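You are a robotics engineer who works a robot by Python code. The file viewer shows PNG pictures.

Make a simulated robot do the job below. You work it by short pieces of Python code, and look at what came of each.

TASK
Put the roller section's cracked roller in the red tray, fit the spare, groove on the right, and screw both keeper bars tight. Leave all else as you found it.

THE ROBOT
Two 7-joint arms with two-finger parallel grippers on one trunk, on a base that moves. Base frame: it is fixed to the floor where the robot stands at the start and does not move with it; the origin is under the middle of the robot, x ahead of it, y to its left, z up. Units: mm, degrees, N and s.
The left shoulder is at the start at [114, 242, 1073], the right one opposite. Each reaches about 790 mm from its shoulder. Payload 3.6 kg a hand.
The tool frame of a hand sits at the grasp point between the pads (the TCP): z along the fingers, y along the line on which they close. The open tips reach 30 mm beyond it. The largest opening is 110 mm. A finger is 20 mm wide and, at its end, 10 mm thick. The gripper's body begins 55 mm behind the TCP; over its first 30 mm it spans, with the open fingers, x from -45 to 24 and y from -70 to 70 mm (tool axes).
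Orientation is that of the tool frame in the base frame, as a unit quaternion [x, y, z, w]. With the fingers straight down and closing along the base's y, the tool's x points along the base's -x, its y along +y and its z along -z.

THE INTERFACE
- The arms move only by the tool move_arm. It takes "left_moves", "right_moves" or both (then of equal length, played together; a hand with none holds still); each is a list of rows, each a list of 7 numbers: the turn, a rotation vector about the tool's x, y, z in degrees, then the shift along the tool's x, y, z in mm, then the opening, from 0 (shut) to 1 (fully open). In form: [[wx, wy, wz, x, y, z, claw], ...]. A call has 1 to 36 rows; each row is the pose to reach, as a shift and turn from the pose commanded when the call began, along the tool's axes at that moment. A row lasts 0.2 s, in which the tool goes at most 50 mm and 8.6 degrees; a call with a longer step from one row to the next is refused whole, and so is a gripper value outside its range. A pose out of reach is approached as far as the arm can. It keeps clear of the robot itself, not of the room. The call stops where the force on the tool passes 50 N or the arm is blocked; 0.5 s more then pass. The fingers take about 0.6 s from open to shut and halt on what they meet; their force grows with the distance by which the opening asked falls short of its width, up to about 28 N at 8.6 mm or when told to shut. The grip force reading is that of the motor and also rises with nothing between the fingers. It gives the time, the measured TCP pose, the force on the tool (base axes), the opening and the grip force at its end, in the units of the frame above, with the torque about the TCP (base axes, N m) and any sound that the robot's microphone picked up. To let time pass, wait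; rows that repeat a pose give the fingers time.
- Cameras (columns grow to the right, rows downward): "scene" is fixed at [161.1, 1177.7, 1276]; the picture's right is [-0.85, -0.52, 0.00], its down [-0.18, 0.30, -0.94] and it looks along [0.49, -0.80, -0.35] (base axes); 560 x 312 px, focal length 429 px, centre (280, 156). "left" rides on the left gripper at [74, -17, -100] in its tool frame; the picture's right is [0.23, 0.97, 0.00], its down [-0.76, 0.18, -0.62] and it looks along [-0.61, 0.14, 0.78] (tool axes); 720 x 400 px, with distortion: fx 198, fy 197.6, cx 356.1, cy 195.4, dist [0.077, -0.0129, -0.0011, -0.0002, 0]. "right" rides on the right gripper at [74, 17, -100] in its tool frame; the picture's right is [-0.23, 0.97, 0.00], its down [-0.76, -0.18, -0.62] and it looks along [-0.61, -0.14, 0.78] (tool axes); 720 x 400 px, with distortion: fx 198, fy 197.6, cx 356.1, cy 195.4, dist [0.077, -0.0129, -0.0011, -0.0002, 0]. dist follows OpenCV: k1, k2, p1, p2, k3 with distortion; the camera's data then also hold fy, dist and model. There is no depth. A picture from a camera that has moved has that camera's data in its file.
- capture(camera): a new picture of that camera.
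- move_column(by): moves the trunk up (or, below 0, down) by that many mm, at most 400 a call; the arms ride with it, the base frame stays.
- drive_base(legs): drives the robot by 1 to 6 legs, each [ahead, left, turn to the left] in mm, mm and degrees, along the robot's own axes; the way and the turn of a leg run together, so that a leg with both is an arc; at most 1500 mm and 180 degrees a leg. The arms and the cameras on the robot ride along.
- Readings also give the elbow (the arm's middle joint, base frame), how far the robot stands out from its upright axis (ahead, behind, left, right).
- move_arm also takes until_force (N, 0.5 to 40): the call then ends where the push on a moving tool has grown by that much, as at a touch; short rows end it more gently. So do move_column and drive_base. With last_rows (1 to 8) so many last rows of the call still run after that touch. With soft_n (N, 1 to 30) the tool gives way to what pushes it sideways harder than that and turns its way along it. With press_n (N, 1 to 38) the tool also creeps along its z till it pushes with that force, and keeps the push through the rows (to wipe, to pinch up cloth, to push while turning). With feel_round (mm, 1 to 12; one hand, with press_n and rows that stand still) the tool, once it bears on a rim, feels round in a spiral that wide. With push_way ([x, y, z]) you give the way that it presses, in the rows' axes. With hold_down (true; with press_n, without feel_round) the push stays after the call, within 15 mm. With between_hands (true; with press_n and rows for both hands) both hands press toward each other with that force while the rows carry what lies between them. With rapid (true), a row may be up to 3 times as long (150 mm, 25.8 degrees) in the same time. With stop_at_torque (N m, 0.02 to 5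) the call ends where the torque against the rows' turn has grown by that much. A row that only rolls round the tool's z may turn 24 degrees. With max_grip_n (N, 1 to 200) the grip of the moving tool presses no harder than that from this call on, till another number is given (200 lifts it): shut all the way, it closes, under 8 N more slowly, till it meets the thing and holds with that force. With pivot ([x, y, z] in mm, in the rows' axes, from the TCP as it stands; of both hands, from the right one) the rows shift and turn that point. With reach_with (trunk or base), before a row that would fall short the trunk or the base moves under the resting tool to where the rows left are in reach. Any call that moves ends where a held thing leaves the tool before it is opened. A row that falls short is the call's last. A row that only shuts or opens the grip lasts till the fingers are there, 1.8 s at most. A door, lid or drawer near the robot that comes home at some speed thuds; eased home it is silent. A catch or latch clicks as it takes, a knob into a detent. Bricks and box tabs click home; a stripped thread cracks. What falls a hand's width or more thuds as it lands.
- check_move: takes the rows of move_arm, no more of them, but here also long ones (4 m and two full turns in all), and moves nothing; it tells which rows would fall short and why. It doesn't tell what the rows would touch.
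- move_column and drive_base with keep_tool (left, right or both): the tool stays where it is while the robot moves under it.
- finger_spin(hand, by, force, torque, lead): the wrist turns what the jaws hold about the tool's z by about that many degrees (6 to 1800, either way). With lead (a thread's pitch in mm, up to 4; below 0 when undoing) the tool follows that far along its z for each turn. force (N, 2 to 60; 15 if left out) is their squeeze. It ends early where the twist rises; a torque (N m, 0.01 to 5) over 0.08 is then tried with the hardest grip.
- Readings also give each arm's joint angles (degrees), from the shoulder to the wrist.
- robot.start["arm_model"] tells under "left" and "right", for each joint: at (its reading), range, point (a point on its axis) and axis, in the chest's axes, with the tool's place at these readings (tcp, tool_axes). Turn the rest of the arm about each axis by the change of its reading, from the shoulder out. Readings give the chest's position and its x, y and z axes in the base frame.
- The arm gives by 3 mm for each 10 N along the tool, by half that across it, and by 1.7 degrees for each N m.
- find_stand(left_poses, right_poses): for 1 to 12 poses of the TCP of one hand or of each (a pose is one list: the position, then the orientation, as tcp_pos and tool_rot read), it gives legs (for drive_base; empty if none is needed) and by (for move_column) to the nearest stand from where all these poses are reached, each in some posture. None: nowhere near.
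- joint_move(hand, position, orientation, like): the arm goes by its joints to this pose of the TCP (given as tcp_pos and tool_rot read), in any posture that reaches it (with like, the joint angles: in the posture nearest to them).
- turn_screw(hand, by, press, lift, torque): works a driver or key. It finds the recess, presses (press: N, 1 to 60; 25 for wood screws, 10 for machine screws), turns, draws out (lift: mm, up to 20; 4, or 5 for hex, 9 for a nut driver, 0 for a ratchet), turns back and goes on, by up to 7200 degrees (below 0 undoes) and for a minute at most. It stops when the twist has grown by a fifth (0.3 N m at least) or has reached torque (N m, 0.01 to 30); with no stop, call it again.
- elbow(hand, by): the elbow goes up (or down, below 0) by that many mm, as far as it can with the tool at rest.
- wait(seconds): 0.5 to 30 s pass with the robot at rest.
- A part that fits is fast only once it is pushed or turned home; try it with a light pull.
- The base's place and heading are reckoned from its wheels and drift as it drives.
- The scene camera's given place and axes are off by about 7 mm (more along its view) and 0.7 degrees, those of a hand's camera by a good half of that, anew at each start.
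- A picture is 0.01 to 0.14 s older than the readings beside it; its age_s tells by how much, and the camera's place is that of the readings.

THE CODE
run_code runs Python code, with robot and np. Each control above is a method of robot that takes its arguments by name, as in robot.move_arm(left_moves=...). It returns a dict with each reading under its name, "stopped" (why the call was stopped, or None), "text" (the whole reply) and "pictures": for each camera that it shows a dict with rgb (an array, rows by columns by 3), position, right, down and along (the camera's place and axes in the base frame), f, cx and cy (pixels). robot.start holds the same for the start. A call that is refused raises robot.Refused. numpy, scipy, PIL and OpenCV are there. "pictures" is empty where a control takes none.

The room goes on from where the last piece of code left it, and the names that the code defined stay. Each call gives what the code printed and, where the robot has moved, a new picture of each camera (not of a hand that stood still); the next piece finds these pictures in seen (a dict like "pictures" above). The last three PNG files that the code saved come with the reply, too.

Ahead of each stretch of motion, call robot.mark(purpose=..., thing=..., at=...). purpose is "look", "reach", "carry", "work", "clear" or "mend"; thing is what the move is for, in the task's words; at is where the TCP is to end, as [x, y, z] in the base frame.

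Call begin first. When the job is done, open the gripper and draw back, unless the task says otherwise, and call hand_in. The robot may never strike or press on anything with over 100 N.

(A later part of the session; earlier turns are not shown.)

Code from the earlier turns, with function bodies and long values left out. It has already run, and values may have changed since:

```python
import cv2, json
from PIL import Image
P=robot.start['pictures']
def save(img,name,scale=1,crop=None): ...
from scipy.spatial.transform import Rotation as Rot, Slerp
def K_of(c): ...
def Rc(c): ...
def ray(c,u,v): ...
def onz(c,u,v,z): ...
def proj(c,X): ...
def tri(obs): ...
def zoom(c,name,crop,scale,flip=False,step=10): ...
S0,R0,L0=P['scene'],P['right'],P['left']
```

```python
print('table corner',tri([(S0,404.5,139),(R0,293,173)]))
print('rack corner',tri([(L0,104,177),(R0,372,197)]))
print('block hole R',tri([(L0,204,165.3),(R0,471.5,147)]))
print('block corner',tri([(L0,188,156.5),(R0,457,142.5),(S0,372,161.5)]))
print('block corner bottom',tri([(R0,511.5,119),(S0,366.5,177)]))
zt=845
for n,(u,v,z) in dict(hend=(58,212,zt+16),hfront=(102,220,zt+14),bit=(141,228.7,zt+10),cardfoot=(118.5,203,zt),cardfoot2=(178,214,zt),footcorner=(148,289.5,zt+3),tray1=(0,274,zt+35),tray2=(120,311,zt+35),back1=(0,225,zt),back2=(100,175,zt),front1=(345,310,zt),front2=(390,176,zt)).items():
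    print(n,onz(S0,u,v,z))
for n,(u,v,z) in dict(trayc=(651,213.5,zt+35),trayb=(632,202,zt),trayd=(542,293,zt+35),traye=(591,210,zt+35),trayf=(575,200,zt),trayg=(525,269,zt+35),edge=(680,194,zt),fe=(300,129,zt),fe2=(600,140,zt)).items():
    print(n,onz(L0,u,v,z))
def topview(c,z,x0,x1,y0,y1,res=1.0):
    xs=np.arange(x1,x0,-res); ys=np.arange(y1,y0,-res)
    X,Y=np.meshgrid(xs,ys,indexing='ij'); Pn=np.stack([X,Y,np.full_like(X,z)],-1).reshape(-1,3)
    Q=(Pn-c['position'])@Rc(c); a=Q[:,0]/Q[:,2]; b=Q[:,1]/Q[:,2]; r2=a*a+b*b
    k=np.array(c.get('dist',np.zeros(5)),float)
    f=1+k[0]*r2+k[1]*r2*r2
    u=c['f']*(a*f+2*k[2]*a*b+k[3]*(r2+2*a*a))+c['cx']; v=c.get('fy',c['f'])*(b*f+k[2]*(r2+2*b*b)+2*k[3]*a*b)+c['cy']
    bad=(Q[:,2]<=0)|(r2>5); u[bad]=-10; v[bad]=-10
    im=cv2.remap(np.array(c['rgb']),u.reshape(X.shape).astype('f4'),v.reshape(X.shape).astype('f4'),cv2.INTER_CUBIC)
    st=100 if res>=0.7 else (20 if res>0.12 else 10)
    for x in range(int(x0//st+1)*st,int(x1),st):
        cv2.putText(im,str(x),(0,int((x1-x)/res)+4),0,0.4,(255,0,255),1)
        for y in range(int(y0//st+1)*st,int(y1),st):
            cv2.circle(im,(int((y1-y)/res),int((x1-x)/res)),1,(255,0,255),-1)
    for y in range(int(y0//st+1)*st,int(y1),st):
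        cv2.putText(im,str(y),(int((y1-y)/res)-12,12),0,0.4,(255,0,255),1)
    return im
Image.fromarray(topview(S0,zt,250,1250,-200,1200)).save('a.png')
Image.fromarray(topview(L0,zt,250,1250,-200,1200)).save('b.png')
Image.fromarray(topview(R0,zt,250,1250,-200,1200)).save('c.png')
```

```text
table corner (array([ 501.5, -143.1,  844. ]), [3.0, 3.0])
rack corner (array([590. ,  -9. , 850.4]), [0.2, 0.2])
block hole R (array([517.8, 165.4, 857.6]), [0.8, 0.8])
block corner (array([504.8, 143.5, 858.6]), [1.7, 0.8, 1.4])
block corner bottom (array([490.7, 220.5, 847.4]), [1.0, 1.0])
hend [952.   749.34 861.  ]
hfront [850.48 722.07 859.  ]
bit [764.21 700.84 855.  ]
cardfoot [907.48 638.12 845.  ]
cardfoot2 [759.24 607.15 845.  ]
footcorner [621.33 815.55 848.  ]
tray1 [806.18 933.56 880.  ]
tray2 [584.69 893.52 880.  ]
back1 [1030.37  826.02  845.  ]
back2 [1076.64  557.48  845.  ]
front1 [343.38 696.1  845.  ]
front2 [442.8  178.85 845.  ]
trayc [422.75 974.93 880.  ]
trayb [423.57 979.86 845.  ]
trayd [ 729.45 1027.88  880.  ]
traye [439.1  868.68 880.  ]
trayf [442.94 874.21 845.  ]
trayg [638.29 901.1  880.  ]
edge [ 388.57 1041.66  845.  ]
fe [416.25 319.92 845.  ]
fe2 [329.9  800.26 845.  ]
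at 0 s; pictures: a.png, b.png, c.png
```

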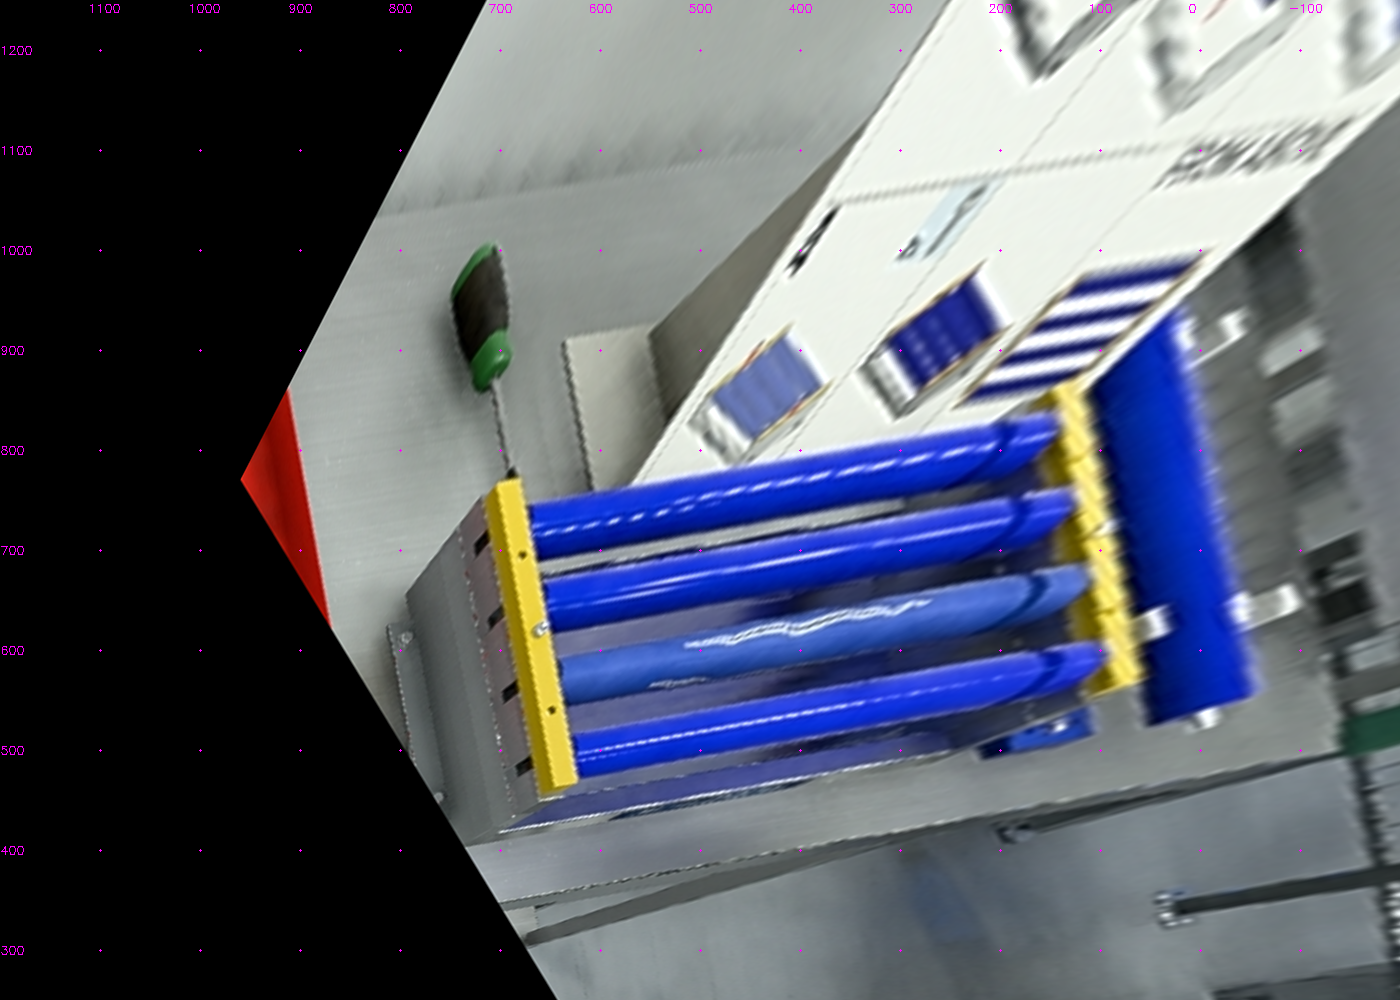

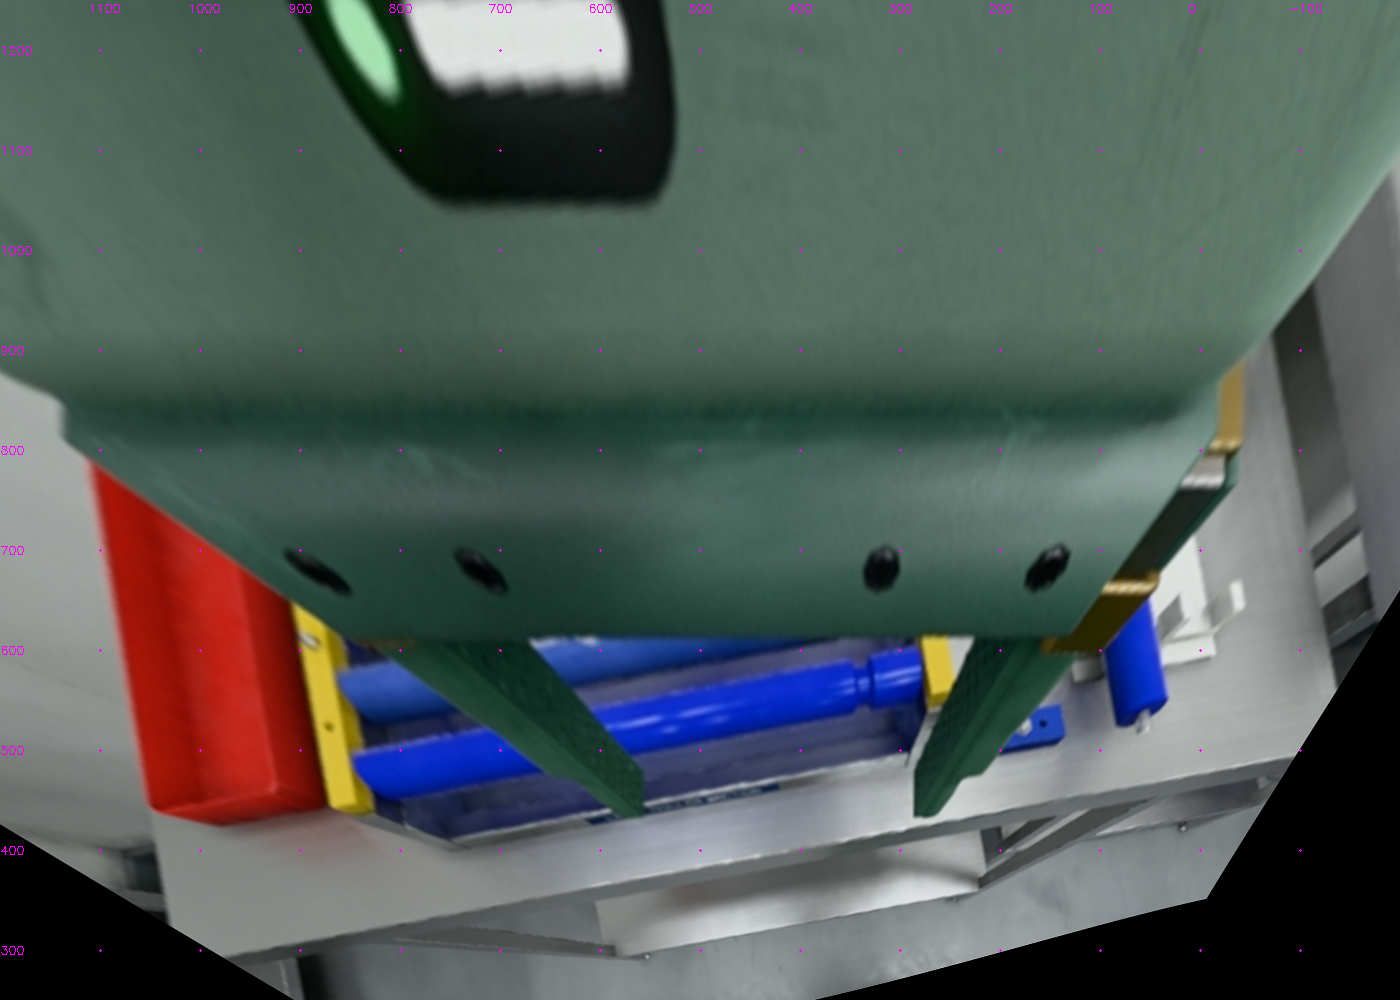

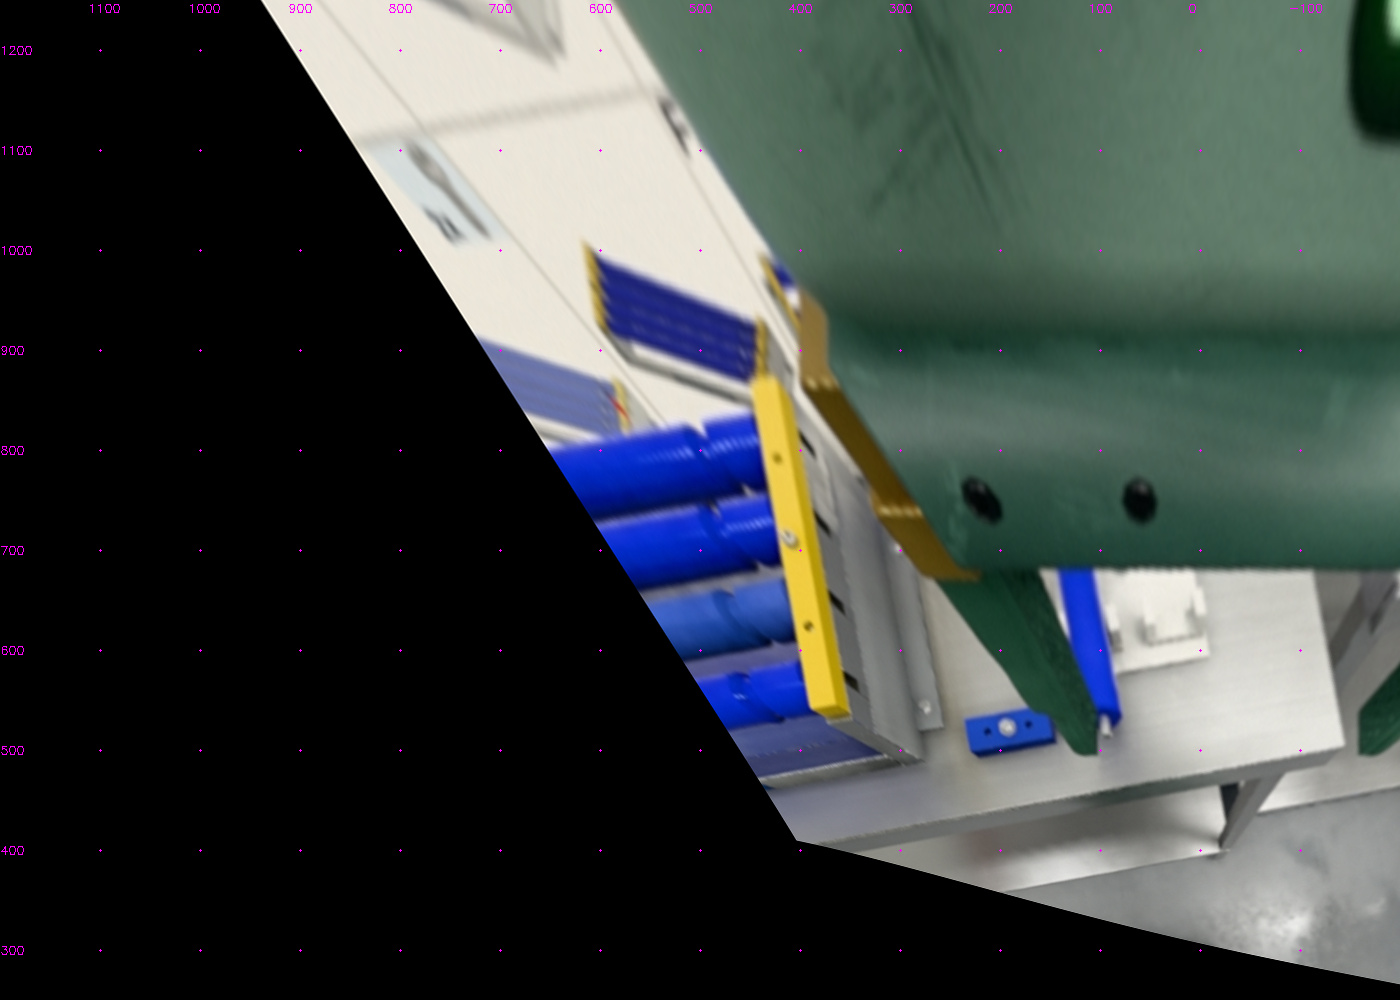

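```python
TH=np.radians(10.5)
U=np.array([np.cos(TH),np.sin(TH),0]);V=np.array([-np.sin(TH),np.cos(TH),0]);Z=np.array([0,0,1.])
RT=np.array([U,V,Z]).T
def T(u,v,z): return RT@np.array([u,v,z],float)
def iT(p): return RT.T@np.array(p,float)
Image.fromarray(np.hstack([topview(L0,200,-100,900,-500,1100,2),topview(R0,200,-100,900,-500,1100,2)])).save('a.png')
zoom(S0,'b.png',(330,0,560,312),4,step=20)
def ony(c,u,v,y):
    o,r=ray(c,u,v); return o+r*(y-o[1])/r[1]
for p in [(517,200),(520,130),(528,70),(525,230),(492,310),(503,280),(516,262)]:
    print(p,ony(S0,*p,0))
print('shelf corner R',tri([(L0,228,70),(R0,342,96)]), iT(tri([(L0,228,70),(R0,342,96)])[0]))
def onv(c,u,v,vv):
    o,r=ray(c,u,v); return iT(o+r*(vv-o@V)/(r@V))
print('card top left',onv(S0,118,85,462),'bottom',onv(S0,188,206,462))
def frame(z,x):
    z=np.array(z,float);z/=np.linalg.norm(z);x=np.array(x,float);x=x-z*(x@z);x/=np.linalg.norm(x)
    return np.array([x,np.cross(z,x),z]).T
def pose(p,R): return list(map(float,p))+list(map(float,Rot.from_matrix(R).as_quat()))
for tilt in (0,20,45):
  for s in (1,-1):
    a=np.radians(tilt); R=frame(U*np.sin(a)-Z*np.cos(a),s*U)
    r=robot.find_stand(left_poses=[pose(T(985,556,876),R)])
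    print(tilt,s,r['text'])
```

```text
(517, 200) [156.34   0.   775.47]
(520, 130) [182.05   0.   961.65]
(528, 70) [ 191.01    0.   1108.62]
(525, 230) [123.83   0.   696.17]
(492, 310) [159.17   0.   420.38]
(503, 280) [148.37   0.   528.86]
(516, 262) [127.53   0.   595.64]
shelf corner R (array([523. , -90.6, 199.4]), [2.4, 2.4]) [ 497.73 -184.39  199.4 ]
card top left [ 966.27  462.   1110.12] bottom [828.49 462.   870.66]
0 1 legs: [[150.0, 450.0, 0.0], [0.0, 0.0, -30.0]]
by: 0.0
0 -1 legs: [[150.0, 450.0, 0.0], [0.0, 0.0, -30.0]]
by: 0.0
20 1 legs: [[150.0, 450.0, 0.0], [0.0, 0.0, -15.0]]
by: 0.0
20 -1 legs: [[150.0, 450.0, 0.0], [0.0, 0.0, -15.0]]
by: 0.0
45 1 legs: [[150.0, 225.0, 0.0]]
by: -100.0
45 -1 legs: [[150.0, 225.0, 0.0]]
by: -100.0
at 0 s; pictures: scene, a.png, b.png
```

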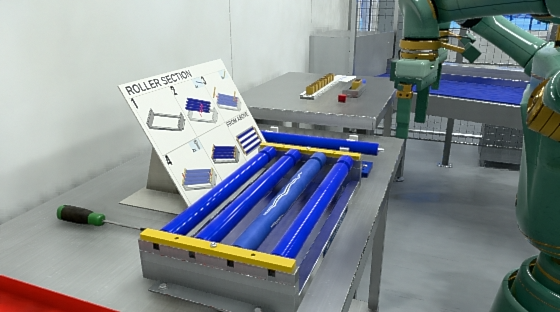

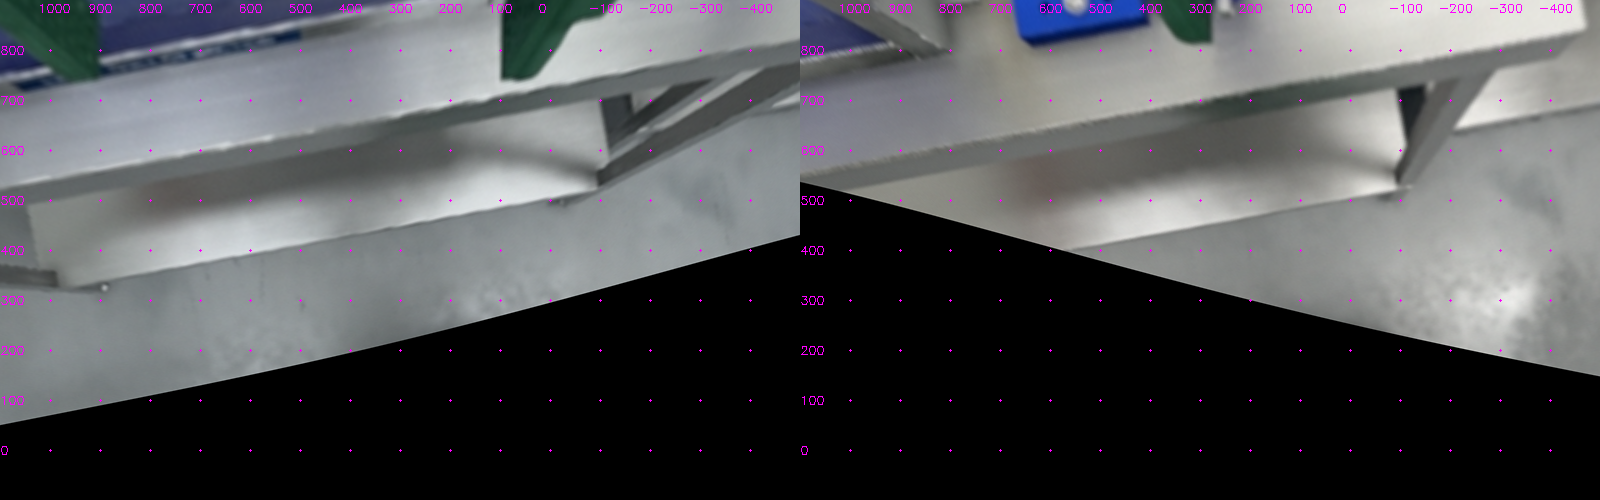

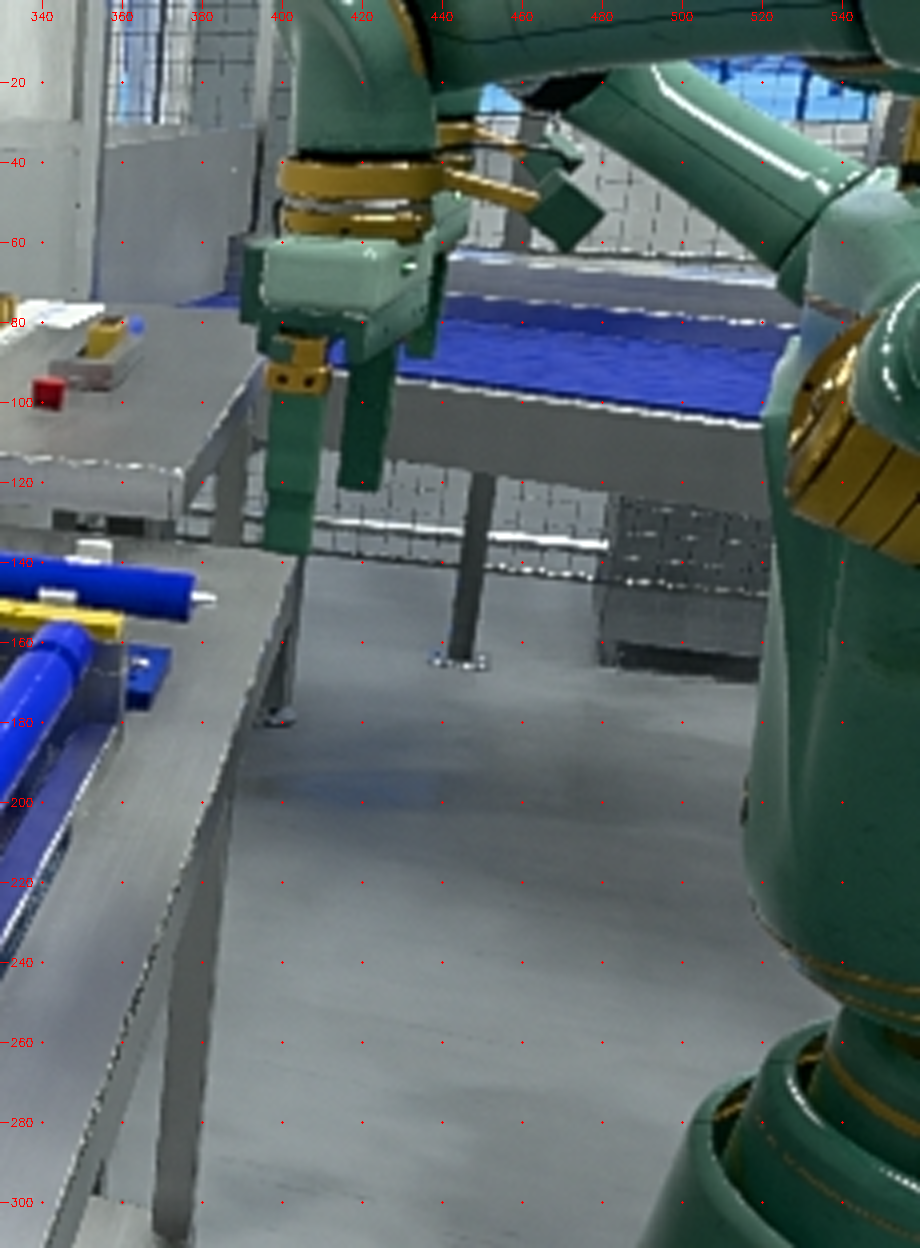

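```python
from scipy.optimize import least_squares
AM=robot.start['arm_model']
def rodr(a,t):
    Kx=np.array([[0,-a[2],a[1]],[a[2],0,-a[0]],[-a[1],a[0],0]]); return np.eye(3)+np.sin(t)*Kx+(1-np.cos(t))*Kx@Kx
AMn={h:dict(at=np.array(m['at']),pt=np.array(m['point']),ax=np.array(m['axis'])/np.linalg.norm(m['axis'],axis=1)[:,None],tcp=np.array(m['tcp']),R=np.array(m['tool_axes']).T,rg=np.array(m['range'])) for h,m in AM.items()}
def fk(h,q):
    m=AMn[h];R=np.eye(3);t=np.zeros(3);pts=[];axs=[]
    for i in range(7):
        pts.append(R@m['pt'][i]+t);axs.append(R@m['ax'][i])
        Ri=rodr(m['ax'][i],np.radians(q[i]-m['at'][i])); t=t+R@(m['pt'][i]-Ri@m['pt'][i]); R=R@Ri
    return R@m['tcp']+t,R@m['R'],np.array(pts),np.array(axs)
def ik(h,p,R,q0,chest,it=60,null=True):
    cp,cR=chest; p=cR.T@(p-cp);R=cR.T@R; q=np.array(q0,float);rg=AMn[h]['rg'];mid=rg.mean(1);hw=(rg[:,1]-rg[:,0])/2
    for k in range(it):
        pp,RR,pts,axs=fk(h,q)
        e=np.r_[(p-pp)/300,Rot.from_matrix(R@RR.T).as_rotvec()]
        J=np.vstack([np.cross(axs,pp-pts).T/300,axs.T])
        Ji=J.T@np.linalg.inv(J@J.T+0.002*np.eye(6))
        dq=Ji@e
        if null and k<it-6: dq+=(np.eye(7)-Ji@J)@(-0.3*((q-mid)/hw)**5)
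        dq*=min(1,0.4/(np.abs(dq).max()+1e-9))
        q=np.clip(q+np.degrees(dq),rg[:,0],rg[:,1])
    pp,RR,pts,axs=fk(h,q)
    err=np.linalg.norm(p-pp)+5*np.degrees(np.linalg.norm(Rot.from_matrix(R@RR.T).as_rotvec()))
    return q,err,np.minimum(q-rg[:,0],rg[:,1]-q).min(),cp+cR@pts[3]
def Rz(d): return Rot.from_euler('z',d,degrees=True).as_matrix()
def chest_at(u,v,hd,x=96,z=1077,tilt=15.2):
    Rb=Rz(hd); return T(u,v,0)+Rb@np.array([x,0,z]),Rb@Rot.from_euler('y',tilt,degrees=True).as_matrix()
def sim(h,q,chest,poses,n=12,show=True):
    cp,cR=chest;pp,RR,_,_=fk(h,q);p0=cp+cR@pp;R0_=cR@RR;worst=0
    for name,p,R in poses:
        sl=Slerp([0,1],Rot.from_matrix([R0_,R]));me=0
        for s in np.linspace(0,1,n+1)[1:]:
            q,e,m,el=ik(h,p0+(p-p0)*s,sl(s).as_matrix(),q,chest,it=14);me=max(me,e)
        if show: print(h,name,q.round(0),'err %.1f maxerr %.1f margin %.0f'%(e,me,m),'elbow',iT(el).round(0))
        p0,R0_=p,R;worst=max(worst,me)
    return q,worst
def down(yaw,tilt=0):
    # yaw 0: tool x toward the robot (-U); tilt leans the fingers away from the camera
    return RT@Rz(yaw)@frame([np.sin(np.radians(tilt)),0,-np.cos(np.radians(tilt))],[-1,0,0])
qL=robot.start['left_joint angles'];qR=robot.start['right_joint angles']
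ch=chest_at(190,480,0)
for ang in (0,25,45):
    a=np.radians(ang);d=V*np.cos(a)-Z*np.sin(a)
    RL=down(-90,25+ang); H=T(600,470,1130)
    print('ang',ang)
    sim('left',qL,ch,[('pre',T(900,556,1020),down(0,25)),('pick',T(980,556,873),down(0,25)),('up',T(900,556,1050),down(0,25)),('ho',H,RL)])
    for s in (-1,1):
        RR=frame(d,s*U)
        sim('right',qR,ch,[('ho',H-45*d,RR),('screwL',T(658,653,1100),down(60)),('screwR',T(658,190,1100),down(30))])
print(iT(tri([(S0,186.5,141.5),(R0,682,289)])[0]),tri([(S0,186.5,141.5),(R0,682,289)])[1])
print(iT(tri([(S0,224.5,124),(R0,583,301)])[0]),tri([(S0,224.5,124),(R0,583,301)])[1])
```

```text
ang 0
left pre [-49. 147.  70.  77. 118. -89.  83.] err 53.3 maxerr 53.3 margin 0 elbow [ 623.  795. 1182.]
left pick [-66. 147.  68.  56. 107. -70.  69.] err 188.1 maxerr 188.1 margin 0 elbow [ 644.  791. 1104.]
left up [-48. 147.  73.  74. 121. -94.  83.] err 63.1 maxerr 169.3 margin 0 elbow [ 620.  795. 1189.]
left ho [-32. 141.  86. 115. 156. -86.  23.] err 0.0 maxerr 25.6 margin 6 elbow [ 568.  833. 1248.]
right ho [  76.   31.  -43.  121.  -77.   51. -130.] err 0.0 maxerr 0.0 margin 23 elbow [483.  35. 956.]
right screwL [ 141.  -23. -100.   20.  -93.  135. -172.] err 576.2 maxerr 576.2 margin 0 elbow [ 510.  325. 1228.]
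right screwR [ 150.   36. -114.   93.  -93.  115. -172.] err 182.0 maxerr 430.1 margin 0 elbow [ 423.   25. 1253.]
right ho [101.  43. -74. 121. -32.  30.  24.] err 0.0 maxerr 0.0 margin 23 elbow [ 467.  -13. 1062.]
right screwL [144. -23. -97.  35. -90. 122. 139.] err 181.6 maxerr 181.6 margin 0 elbow [ 500.  328. 1242.]
right screwR [ 138.   39.  -97.   93. -110.  129.  149.] err 0.0 maxerr 153.5 margin 23 elbow [ 444.   11. 1213.]
ang 25
left pre [-49. 147.  70.  77. 118. -89.  83.] err 53.3 maxerr 53.3 margin 0 elbow [ 623.  795. 1182.]
left pick [-66. 147.  68.  56. 107. -70.  69.] err 188.1 maxerr 188.1 margin 0 elbow [ 644.  791. 1104.]
left up [-48. 147.  73.  74. 121. -94.  83.] err 63.1 maxerr 169.3 margin 0 elbow [ 620.  795. 1189.]
left ho [-35. 127.  83. 127. 145. -54.   7.] err 0.0 maxerr 10.1 margin 17 elbow [ 548.  896. 1205.]
right ho [ 102.   31.  -55.  114.  -80.   69. -124.] err 0.0 maxerr 0.0 margin 30 elbow [ 508.   31. 1074.]
right screwL [ 141.  -23. -100.   20.  -93.  135. -172.] err 576.2 maxerr 576.2 margin 0 elbow [ 510.  325. 1228.]
right screwR [ 150.   36. -114.   93.  -93.  115. -172.] err 182.0 maxerr 430.2 margin 0 elbow [ 423.   25. 1253.]
right ho [114.  37. -70. 114. -64.  56.  51.] err 0.0 maxerr 0.0 margin 30 elbow [ 487.   12. 1124.]
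right screwL [144. -23. -96.  35. -92. 123. 139.] err 180.9 maxerr 180.9 margin 0 elbow [ 500.  328. 1241.]
right screwR [ 138.   39.  -97.   93. -110.  129.  149.] err 0.0 maxerr 153.5 margin 23 elbow [ 444.   11. 1213.]
ang 45
left pre [-49. 147.  70.  77. 118. -89.  83.] err 53.3 maxerr 53.3 margin 0 elbow [ 623.  795. 1182.]
left pick [-66. 147.  68.  56. 107. -70.  69.] err 188.1 maxerr 188.1 margin 0 elbow [ 644.  791. 1104.]
left up [-48. 147.  73.  74. 121. -94.  83.] err 63.1 maxerr 169.3 margin 0 elbow [ 620.  795. 1189.]
left ho [-41. 118.  81. 135. 140. -29. -11.] err 0.0 maxerr 0.0 margin 9 elbow [ 536.  929. 1163.]
right ho [ 119.   25.  -63.  104.  -84.   87. -127.] err 0.0 maxerr 0.0 margin 40 elbow [ 517.   65. 1155.]
right screwL [ 141.  -23. -101.   20.  -93.  135. -172.] err 576.2 maxerr 576.2 margin 0 elbow [ 510.  325. 1228.]
right screwR [ 150.   36. -114.   93.  -93.  115. -172.] err 182.0 maxerr 430.2 margin 0 elbow [ 423.   25. 1253.]
right ho [124.  26. -69. 104. -77.  82.  52.] err 0.0 maxerr 0.0 margin 40 elbow [ 507.   59. 1173.]
right screwL [143. -23. -96.  35. -92. 123. 139.] err 180.8 maxerr 180.8 margin 0 elbow [ 500.  328. 1241.]
right screwR [ 138.   39.  -97.   93. -110.  129.  149.] err 0.0 maxerr 153.5 margin 23 elbow [ 444.   11. 1213.]
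[905.96 333.59 961.4 ] [1.3, 1.3]
[885.56 186.75 966.4 ] [2.8, 2.8]
at 0 s; pictures: none, as the robot has not moved
```

```python
ST={k:v for k,v in robot.start.items() if k not in('pictures','arm_model')}
def upd(r):
    for k,v in r.items():
        if k!='pictures': ST[k]=v
    return r
def cur(h): return np.array(ST[h+'_tcp_pos'],float),Rot.from_quat(ST[h+'_tool_rot']).as_matrix()
def row(p0,R0_,p,R,c):
    return list(map(float,np.r_[np.degrees(Rot.from_matrix(R0_.T@R).as_rotvec()),R0_.T@(p-p0),c]))
def virt(stand,p,R):
    u,v,hd=stand; x,y,h0=ST['robot x, y, heading']
    M=Rz(h0-(hd+10.5)); return np.array([x,y,0])+M@(p-T(u,v,0)),M@R
def chk(h,stand,poses):
    p0,R0_=cur(h)
    rows=[row(p0,R0_,*(virt(stand,p,R) if stand else (p,R)),0.5) for p,R in poses]
    print(h,stand,robot.check_move(**{h+'_moves':rows})['text'])
a=np.radians(35);d=V*np.cos(a)-Z*np.sin(a)
for stand in [(185,330,-10),(185,400,-10),(185,330,0),(185,400,-20)]:
    H=T(620,stand[1]-60,1130)
    chk('left',stand,[(T(800,556,1060),down(0,25)),(T(930,556,980),down(0,25)),(T(980,556,873),down(0,25)),(T(900,556,1050),down(0,25)),(H,down(-90,60))])
    chk('right',stand,[(H-45*d,frame(d,-U)),(T(658,190,1100),down(0))])
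```

```text
left (185, 330, -10) every row is in reach
right (185, 330, -10) every row is in reach
left (185, 400, -10) left hand would fall short: row 3 (row 3: joint 1, 2 at its end (1 is at the shoulder); short by 50.0 mm and 0.0 degrees; another posture of the arm reaches the last pose; with reach_with the robot looks for a place from which the rows are in reach)
right (185, 400, -10) every row is in reach
left (185, 330, 0) left hand would fall short: row 2, 3, 4, 5 (row 2: joint 2 at its end (1 is at the shoulder); short by 54.0 mm and 0.0 degrees; the last pose is in reach with the trunk moved by 100.0 mm; with reach_with the robot looks for a place from which the rows are in reach)
right (185, 330, 0) every row is in reach
left (185, 400, -20) every row is in reach
right (185, 400, -20) every row is in reach
at 0 s; pictures: scene
```

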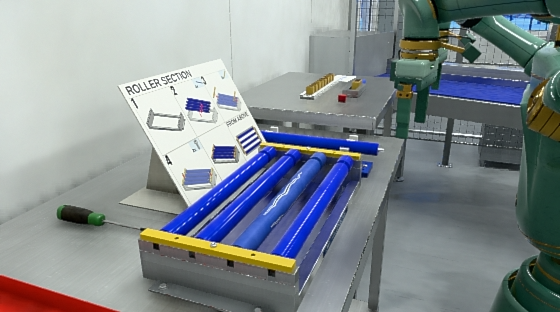

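```python
for stand in [(185,330,-10.5),(185,330,-20),(170,330,-20),(170,300,-20),(170,250,-15)]:
  for uu in (980,1005):
    chk('left',stand,[(T(800,556,1060),down(0,25)),(T(uu-50,556,980),down(0,25)),(T(uu,556,873),down(0,25)),(T(900,556,1050),down(0,25))])
for stand in [(185,330,-10.5),(175,330,-20)]:
  for yaw in (0,-45,-90):
    print(yaw)
    chk('left',stand,[(T(800,556,1060),down(0,25)),(T(658,190,1000),down(yaw)),(T(658,190,960),down(yaw)),(T(536,105,1000),down(yaw)),(T(536,105,890),down(yaw))])
```

```text
left (185, 330, -10.5) every row is in reach
left (185, 330, -10.5) left hand would fall short: row 3 (row 3: joint 1, 2 at its end (1 is at the shoulder); short by 25.0 mm and 0.0 degrees; another posture of the arm reaches the last pose; with reach_with the robot looks for a place from which the rows are in reach)
left (185, 330, -20) every row is in reach
left (185, 330, -20) every row is in reach
left (170, 330, -20) every row is in reach
left (170, 330, -20) every row is in reach
left (170, 300, -20) every row is in reach
left (170, 300, -20) every row is in reach
left (170, 250, -15) every row is in reach
left (170, 250, -15) every row is in reach
0
left (185, 330, -10.5) left hand would fall short: row 2, 3, 4, 5 (row 2: joint 2 at its end (1 is at the shoulder); short by 192.0 mm and 12.0 degrees; the last pose is in reach with the trunk moved by 50.0 mm; with reach_with the robot looks for a place from which the rows are in reach)
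-45
left (185, 330, -10.5) left hand would fall short: row 2, 3, 4, 5 (row 2: joint 2 at its end (1 is at the shoulder); short by 183.0 mm and 23.0 degrees; the last pose is in reach with the trunk moved by 50.0 mm; with reach_with the robot looks for a place from which the rows are in reach)
-90
left (185, 330, -10.5) left hand would fall short: row 2, 3, 4, 5 (row 2: joint 2 at its end (1 is at the shoulder); short by 176.0 mm and 41.0 degrees; the last pose is in reach with the trunk moved by 50.0 mm; with reach_with the robot looks for a place from which the rows are in reach)
0
left (175, 330, -20) left hand would fall short: row 2, 3, 4, 5 (row 2: joint 2 at its end (1 is at the shoulder); short by 99.0 mm and 6.0 degrees; the last pose is in reach with the trunk moved by 100.0 mm; with reach_with the robot looks for a place from which the rows are in reach)
-45
left (175, 330, -20) left hand would fall short: row 2, 3, 4, 5 (row 2: joint 2 at its end (1 is at the shoulder); short by 93.0 mm and 12.0 degrees; the last pose is in reach with the trunk moved by 100.0 mm; with reach_with the robot looks for a place from which the rows are in reach)
-90
left (175, 330, -20) left hand would fall short: row 2, 3, 4, 5 (row 2: joint 2 at its end (1 is at the shoulder); short by 89.0 mm and 21.0 degrees; the last pose is in reach with the trunk moved by 100.0 mm; with reach_with the robot looks for a place from which the rows are in reach)
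at 0 s; pictures: scene
```

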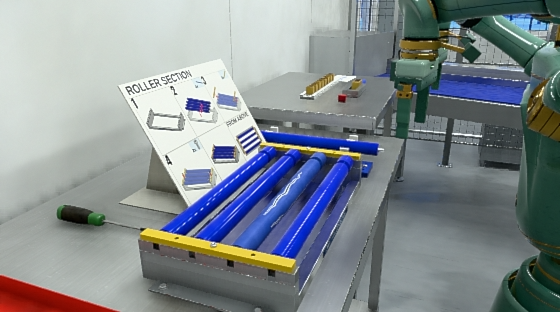

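```python
for seed in ([130,30,-90,80,90,-100,50],[130,30,-90,80,-90,100,-127]):
    print('SEED',seed)
    ch=chest_at(175,330,-15+10.5)
    q,e,m,el=ik('left',T(850,556,1040),down(0,25),seed,ch);print(q.round(0),e,m)
    H=T(620,290,1130)
    q,_=sim('left',q,ch,[('pick',T(980,556,873),down(0,25)),('up',T(880,556,1050),down(0,25)),('ho',H,down(-90,60)),('screwR',T(658,190,960),down(-45)),('block',T(536,105,890),down(-60)),('block2',T(536,68,890),down(-60)),('barR',T(658,190,950),down(0)),('barL',T(658,653,950),down(0)),('roller',T(627,421,930),down(-90)),('spare',T(735,-5,895),down(0))])
    ch=chest_at(175,100,10.5)
    q,_=sim('left',q,ch,[('screwR',T(658,190,960),down(-45)),('block',T(536,105,890),down(-60)),('block2',T(536,68,890),down(-60)),('barR',T(658,190,950),down(0)),('barL',T(658,653,950),down(0)),('roller',T(627,421,930),down(-90)),('spare',T(735,-5,895),down(0))])
    ch=chest_at(175,580,10.5)
    q,_=sim('left',q,ch,[('screwL',T(658,653,960),down(-45)),('barL',T(658,653,950),down(0)),('roller',T(627,421,930),down(-90)),('tray',T(835,830,885),down(0))])
for st,vv in (((175,330,-4.5),190),((175,100,10.5),190),((175,580,10.5),653),((175,520,10.5),653),((175,330,35),653)):
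    sim('right',qR,chest_at(*st),[(str(st)+str(y),T(658,vv,1100),down(y)) for y in (0,-30,-60,-90)])
```

```text
SEED [130, 30, -90, 80, 90, -100, 50]
[ 117.   63.  -80.   96.  116. -114.   84.] 6.660654504339459e-13 47.60874193221167
left pick [ 90.  43. -65.  58.  88. -88.  53.] err 0.0 maxerr 0.0 margin 56 elbow [ 631.  660. 1021.]
left up [ 115.   58.  -77.   87.  115. -115.   80.] err 0.0 maxerr 0.0 margin 49 elbow [ 593.  726. 1112.]
left ho [ 97.  50. -46. 127. 125. -74.  26.] err 0.0 maxerr 0.0 margin 17 elbow [ 618.  693. 1061.]
left screwR [ 117.   10.  -91.   89.  138. -111.   85.] err 0.0 maxerr 0.0 margin 26 elbow [ 650.  479. 1137.]
left block [ 108.   -9.  -92.   89.  127. -107.   87.] err 0.0 maxerr 0.0 margin 14 elbow [ 622.  381. 1088.]
left block2 [ 106.  -16.  -90.   78.  127. -110.   84.] err 0.0 maxerr 0.0 margin 7 elbow [ 602.  350. 1078.]
left barR [ 120.   10.  -96.   89.  138. -105.  127.] err 0.0 maxerr 0.0 margin 26 elbow [ 647.  479. 1148.]
left barL [ 105.   93.  -76.  123.  142. -127.   90.] err 0.0 maxerr 0.0 margin 21 elbow [ 440.  833. 1079.]
left roller [ 117.   54.  -94.  131.  135. -110.   37.] err 0.0 maxerr 0.0 margin 13 elbow [ 604.  710. 1114.]
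left spare [ 100.  -22.  -54.   25.   90. -119.  106.] err 163.1 maxerr 163.1 margin 1 elbow [ 584.  328. 1061.]
left screwR [ 119.   29.  -92.  107.  139. -111.   69.] err 0.0 maxerr 0.0 margin 25 elbow [ 570.  465. 1140.]
left block [114.  13. -96. 122. 125. -99.  78.] err 0.0 maxerr 0.0 margin 22 elbow [ 597.  386. 1117.]
left block2 [113.   7. -95. 116. 126. -99.  79.] err 0.0 maxerr 0.0 margin 28 elbow [ 600.  348. 1114.]
left barR [ 121.   28.  -97.  107.  137. -105.  110.] err 0.0 maxerr 0.0 margin 27 elbow [ 567.  465. 1149.]
left barL [ 110.   80.  -83.   83.  135. -127.   49.] err 0.0 maxerr 0.0 margin 29 elbow [ 374.  643. 1083.]
left roller [ 112.   70.  -89.  120.  136. -117.    0.] err 0.0 maxerr 0.0 margin 24 elbow [ 423.  624. 1089.]
left spare [ 104.  -13.  -85.   52.  124. -115.  103.] err 0.0 maxerr 0.0 margin 10 elbow [ 587.  243. 1069.]
left screwL [ 119.   26.  -92.  105.  139. -110.   70.] err 0.0 maxerr 0.0 margin 25 elbow [ 576.  930. 1141.]
left barL [ 121.   26.  -96.  105.  137. -105.  112.] err 0.0 maxerr 0.0 margin 27 elbow [ 574.  930. 1149.]
left roller [ 110.  -16.  -86.   70.  132. -116.   35.] err 0.0 maxerr 0.0 margin 7 elbow [ 580.  706. 1097.]
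left tray [ 101.   30.  -82.   62.  122. -115.   69.] err 0.0 maxerr 0.0 margin 42 elbow [ 574.  953. 1058.]
SEED [130, 30, -90, 80, -90, 100, -127]
[ 138.   62. -108.   96. -123.   99. -163.] 9.544632951830757e-13 9.375074064631548
left pick [ 112.   44. -110.   58. -110.   68. -166.] err 0.0 maxerr 0.0 margin 6 elbow [ 634.  661. 1091.]
left up [ 138.   57. -110.   87. -119.   97. -166.] err 0.0 maxerr 0.0 margin 6 elbow [ 574.  729. 1169.]
left ho [ 106.   54.  -58.  127.  -89.   65. -172.] err 111.9 maxerr 111.9 margin 0 elbow [ 606.  711. 1092.]
left screwR [ 127.    9. -104.   89.  -97.   97. -164.] err 0.0 maxerr 83.1 margin 8 elbow [ 635.  476. 1184.]
left block [ 121.  -10. -103.   89. -100.   89. -155.] err 0.0 maxerr 0.0 margin 13 elbow [ 609.  377. 1148.]
left block2 [ 120.  -17. -103.   78. -100.   92. -160.] err 0.0 maxerr 0.0 margin 6 elbow [ 591.  346. 1138.]
left barR [ 124.    9. -101.   89. -101.   99. -118.] err 0.0 maxerr 0.0 margin 32 elbow [ 641.  477. 1169.]
left barL [ 104.   93.  -75.  123. -127.  127. -172.] err 37.1 maxerr 37.1 margin 0 elbow [ 440.  833. 1080.]
left roller [ 145.   48. -126.  131.  -96.   84. -172.] err 178.7 maxerr 178.7 margin 0 elbow [ 582.  694. 1206.]
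left spare [ 113.  -20. -111.   25.  -96.  100. -144.] err 154.9 maxerr 154.9 margin 3 elbow [ 589.  334. 1099.]
left screwR [ 132.   26. -108.  107.  -96.   94. -172.] err 35.7 maxerr 35.7 margin 0 elbow [ 554.  456. 1197.]
left block [ 127.   11. -107.  122. -101.   82. -157.] err 0.0 maxerr 26.7 margin 15 elbow [ 583.  373. 1178.]
left block2 [ 126.    4. -105.  116. -100.   82. -157.] err 0.0 maxerr 0.0 margin 15 elbow [ 586.  337. 1175.]
left barR [ 126.   28. -103.  107. -103.   99. -134.] err 0.0 maxerr 0.0 margin 37 elbow [ 562.  461. 1171.]
left barL [ 154.   76. -138.   84. -116.  111. -172.] err 205.2 maxerr 205.2 margin 0 elbow [ 369.  639. 1129.]
left roller [ 157.   60. -143.  121.  -98.   88. -172.] err 386.9 maxerr 386.9 margin 0 elbow [ 414.  604. 1191.]
left spare [ 115.  -14. -105.   52. -103.   99. -147.] err 0.0 maxerr 318.1 margin 9 elbow [ 583.  240. 1114.]
left screwL [ 132.   24. -107.  105.  -96.   94. -172.] err 29.4 maxerr 29.4 margin 0 elbow [ 560.  921. 1197.]
left barL [ 126.   25. -102.  105. -103.   99. -133.] err 0.0 maxerr 10.8 margin 39 elbow [ 568.  926. 1171.]
left roller [ 126.  -18. -105.   70.  -91.   93. -172.] err 218.0 maxerr 218.0 margin 0 elbow [ 562.  700. 1167.]
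left tray [ 117.   28. -115.   62.  -99.   94. -172.] err 35.2 maxerr 183.8 margin 0 elbow [ 574.  945. 1121.]
right (175, 330, -4.5)0 [ 140.   10.  -99.   78.  -95.  117. -166.] err 0.0 maxerr 0.0 margin 6 elbow [ 466.  -23. 1249.]
right (175, 330, -4.5)-30 [ 140.   10.  -98.   79.  -96.  118. -136.] err 0.0 maxerr 0.0 margin 30 elbow [ 468.  -24. 1246.]
right (175, 330, -4.5)-60 [ 139.   10.  -97.   79.  -97.  118. -106.] err 0.0 maxerr 0.0 margin 31 elbow [ 469.  -24. 1244.]
right (175, 330, -4.5)-90 [139.  10. -97.  78. -97. 118. -76.] err 0.0 maxerr 0.0 margin 31 elbow [ 469.  -24. 1243.]
right (175, 100, 10.5)0 [ 140.   -8.  -96.   63.  -94.  118. -149.] err 0.0 maxerr 0.0 margin 15 elbow [ 543.  -71. 1243.]
right (175, 100, 10.5)-30 [ 139.   -8.  -96.   63.  -95.  119. -119.] err 0.0 maxerr 0.0 margin 15 elbow [ 544.  -72. 1241.]
right (175, 100, 10.5)-60 [139.  -8. -95.  63. -96. 119. -89.] err 0.0 maxerr 0.0 margin 15 elbow [ 544.  -72. 1241.]
right (175, 100, 10.5)-90 [139.  -8. -95.  63. -96. 119. -59.] err 0.0 maxerr 0.0 margin 15 elbow [ 544.  -72. 1240.]
right (175, 580, 10.5)0 [ 140.   -4.  -96.   68.  -94.  118. -148.] err 0.0 maxerr 0.0 margin 19 elbow [ 546.  390. 1245.]
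right (175, 580, 10.5)-30 [ 139.   -4.  -95.   68.  -95.  118. -118.] err 0.0 maxerr 0.0 margin 19 elbow [ 547.  390. 1244.]
right (175, 580, 10.5)-60 [139.  -4. -95.  68. -96. 118. -88.] err 0.0 maxerr 0.0 margin 19 elbow [ 547.  390. 1243.]
right (175, 580, 10.5)-90 [139.  -4. -95.  68. -96. 119. -58.] err 0.0 maxerr 0.0 margin 19 elbow [ 547.  390. 1243.]
right (175, 520, 10.5)0 [ 140.  -18.  -97.   50.  -95.  121. -154.] err 0.0 maxerr 0.0 margin 5 elbow [ 530.  400. 1233.]
right (175, 520, 10.5)-30 [ 139.  -18.  -96.   50.  -96.  122. -124.] err 0.0 maxerr 0.0 margin 5 elbow [ 531.  400. 1231.]
right (175, 520, 10.5)-60 [139. -18. -96.  50. -97. 122. -94.] err 0.0 maxerr 0.0 margin 5 elbow [ 531.  400. 1230.]
right (175, 520, 10.5)-90 [139. -18. -96.  50. -97. 122. -64.] err 0.0 maxerr 0.0 margin 5 elbow [ 531.  400. 1230.]
right (175, 330, 35)0 [ 133.  -23. -108.   12. -105.  136. -165.] err 71.4 maxerr 71.4 margin 0 elbow [ 545.  395. 1192.]
right (175, 330, 35)-30 [ 133.  -23. -106.   12. -108.  137. -135.] err 70.7 maxerr 71.2 margin 0 elbow [ 545.  395. 1192.]
right (175, 330, 35)-60 [ 132.  -23. -106.   12. -109.  137. -105.] err 70.4 maxerr 70.6 margin 0 elbow [ 545.  395. 1192.]
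right (175, 330, 35)-90 [ 132.  -23. -105.   12. -109.  137.  -75.] err 70.4 maxerr 70.4 margin 0 elbow [ 545.  395. 1192.]
at 0 s; pictures: none, as the robot has not moved
```

```python
PIC=[]  # log of pictures with the hand's pose
def grab(cam,tag):
    r=robot.capture(camera=cam); c=dict(r['pictures'][cam]); c['cam']=cam;c['tag']=tag;c['base']=list(ST['robot x, y, heading'])
    if cam!='scene': c['pose']=cur(cam)
    PIC.append(c); return c
for nm,c in (('left',L0),('right',R0)): c['cam']=nm;c['pose']=cur(nm);c['base']=list(ST['robot x, y, heading'])
def show(r,hs=('left','right')):
    upd(r); print('t',r['time'],'stopped:',r['stopped'])
    for h in hs:
        p,R=cur(h); print(' ',h,'uvz',iT(p).round(1),'z',iT(R[:,2]).round(3),'x',iT(R[:,0]).round(3),'F',iT(r[h+'_wrist_force']).round(1),'Tq',r[h+'_torque'],'w',r[h+'_grip_width'],'g',r[h+'_grasp_force'],'q',r[h+'_joint angles'])
    ex=[l for l in r['text'].split('\n') if not l.startswith(('time','left_','right_','trunk','stands','chest axes'))]
    print('  ',ex)
np.set_printoptions(suppress=True,precision=3)
def leg_to(u,v,hd):
    x,y,h0=ST['robot x, y, heading'];dh=hd-h0;dd=Rz(-h0-dh/2)@(T(u,v,0)-np.array([x,y,0]))
    k=1 if abs(dh)<1e-3 else np.radians(dh/2)/np.sin(np.radians(dh/2))
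    return [float(dd[0]*k),float(dd[1]*k),float(dh)]
def after_drive(h,u,v,hd):
    x,y,h0=ST['robot x, y, heading']; return T(u,v,0)+Rz(hd-h0)@(cur(h)[0]-np.array([x,y,0]))
def mark(pu,th,at): robot.mark(purpose=pu,thing=th,at=[float(a) for a in at])
mark('reach','screwdriver',T(980,556,875))
r=robot.drive_base(legs=[leg_to(175,300,-4.5)]);show(r);print(r['text'])
ch=(np.array(ST['chest position']),np.array(ST['chest axes']).T)
q1,e,m,el=ik('left',T(730,565,1075),down(0,22),[117,63,-80,96,116,-114,84],ch);print(q1,e,m)
for s in np.linspace(0,1,7):
    p,R,pts,_=fk('left',np.array(ST['left_joint angles'])*(1-s)+q1*s);print(iT(ch[0]+ch[1]@p).round(0),iT(ch[0]+ch[1]@pts[3]).round(0))
L1=grab('left','P0');R1=grab('right','P0')
```

```text
t 2.8 stopped: None
  left uvz [ 617.7  596.2 1073.2] z [ 0.002 -0.    -1.   ] x [-0.967  0.254 -0.002] F [-1.1 -0.4 -0.5] Tq [0.0, -0.01, 0.01] w 110.2 g 0.2 q [34.7, 133.0, -6.8, 122.2, 163.4, -99.0, 49.3]
  right uvz [ 574.7  196.5 1061.6] z [-0.002  0.    -1.   ] x [-0.967  0.256  0.002] F [-0.4  0.1 -0.9] Tq [0.05, 0.02, 0.03] w 110.1 g 0.0 q [135.9, 13.4, -89.5, 101.7, -95.3, 111.3, -127.3]
   ['robot x, y, heading: [114.4, 329.4, -4.0]', 'chest position: [213.0, 320.5, 1076.6]']
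time: 2.8
left_tcp_pos: [498.7, 698.8, 1073.2]
left_tool_rot: [0.037, 0.999, 0.0, 0.001]
left_wrist_force: [-1.0, -0.6, -0.5]
left_torque: [0.0, -0.01, 0.01]
left_grip_width: 110.2
left_grasp_force: 0.2
left_joint angles: [34.7, 133.0, -6.8, 122.2, 163.4, -99.0, 49.3]
left_elbow: [225.3, 792.1, 1280.6]
right_tcp_pos: [529.3, 297.9, 1061.6]
right_tool_rot: [0.038, 0.999, 0.0, -0.001]
right_wrist_force: [-0.4, 0.0, -0.9]
right_torque: [0.05, 0.02, 0.03]
right_grip_width: 110.1
right_grasp_force: 0.0
right_joint angles: [135.9, 13.4, -89.5, 101.7, -95.3, 111.3, -127.3]
right_elbow: [474.6, 13.6, 1231.6]
trunk travel left (down, up): [-191.0, 572.0]
robot x, y, heading: [114.4, 329.4, -4.0]
stands out: [471.0, 311.0, 547.0, 335.0]
chest position: [213.0, 320.5, 1076.6]
chest axes: [[0.9621, -0.0732, -0.2625], [0.0759, 0.9971, 0.0001], [0.2618, -0.0201, 0.9649]]
[ 131.029   77.415  -82.854  116.959  138.792 -129.891  100.027] 2.2317912844835293e-11 25.20781016261111
[ 617.  596. 1072.] [ 365.  739. 1280.]
[ 616.  635. 1061.] [ 345.  780. 1222.]
[ 625.  650. 1041.] [ 350.  805. 1163.]
[ 646.  642. 1025.] [ 379.  814. 1114.]
[ 674.  620. 1022.] [ 422.  809. 1088.]
[ 704.  591. 1038.] [ 469.  793. 1089.]
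[ 730.  565. 1075.] [ 507.  771. 1117.]
at 3 s; pictures: scene, right, left
```

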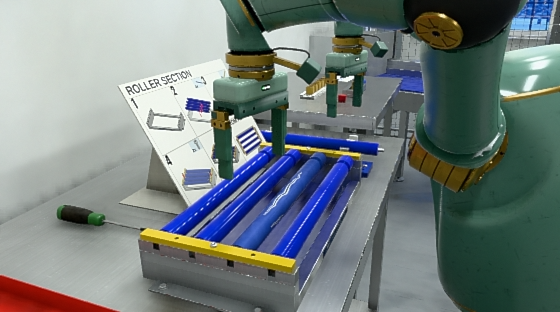

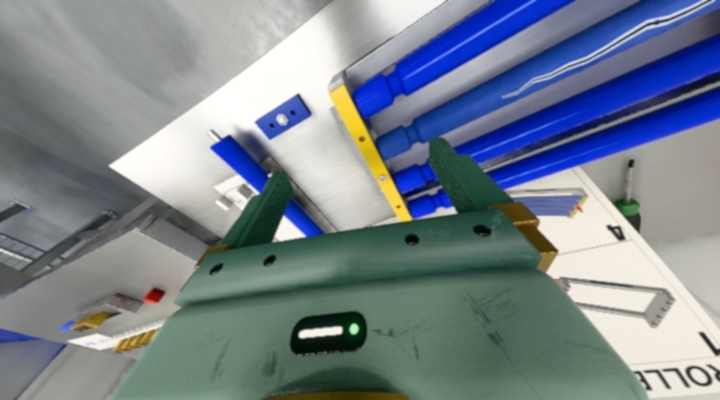

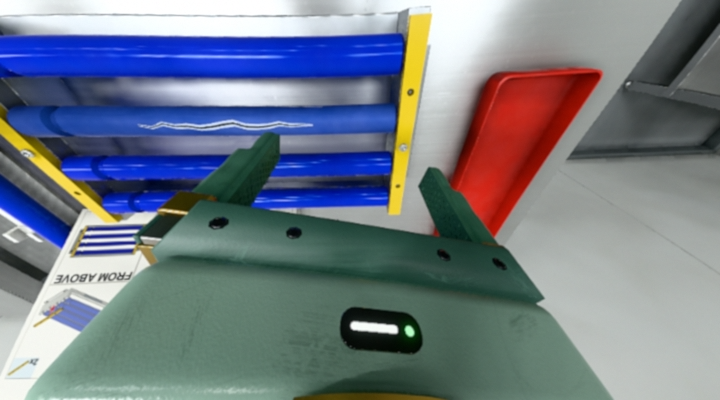

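```python
zoom(R1,'a.png',(190,60,450,240),6)
zoom(R1,'b.png',(560,140,720,300),7)
zoom(L1,'c.png',(340,0,480,230),6)
```

```text
at 3 s; pictures: a.png, b.png, c.png
```

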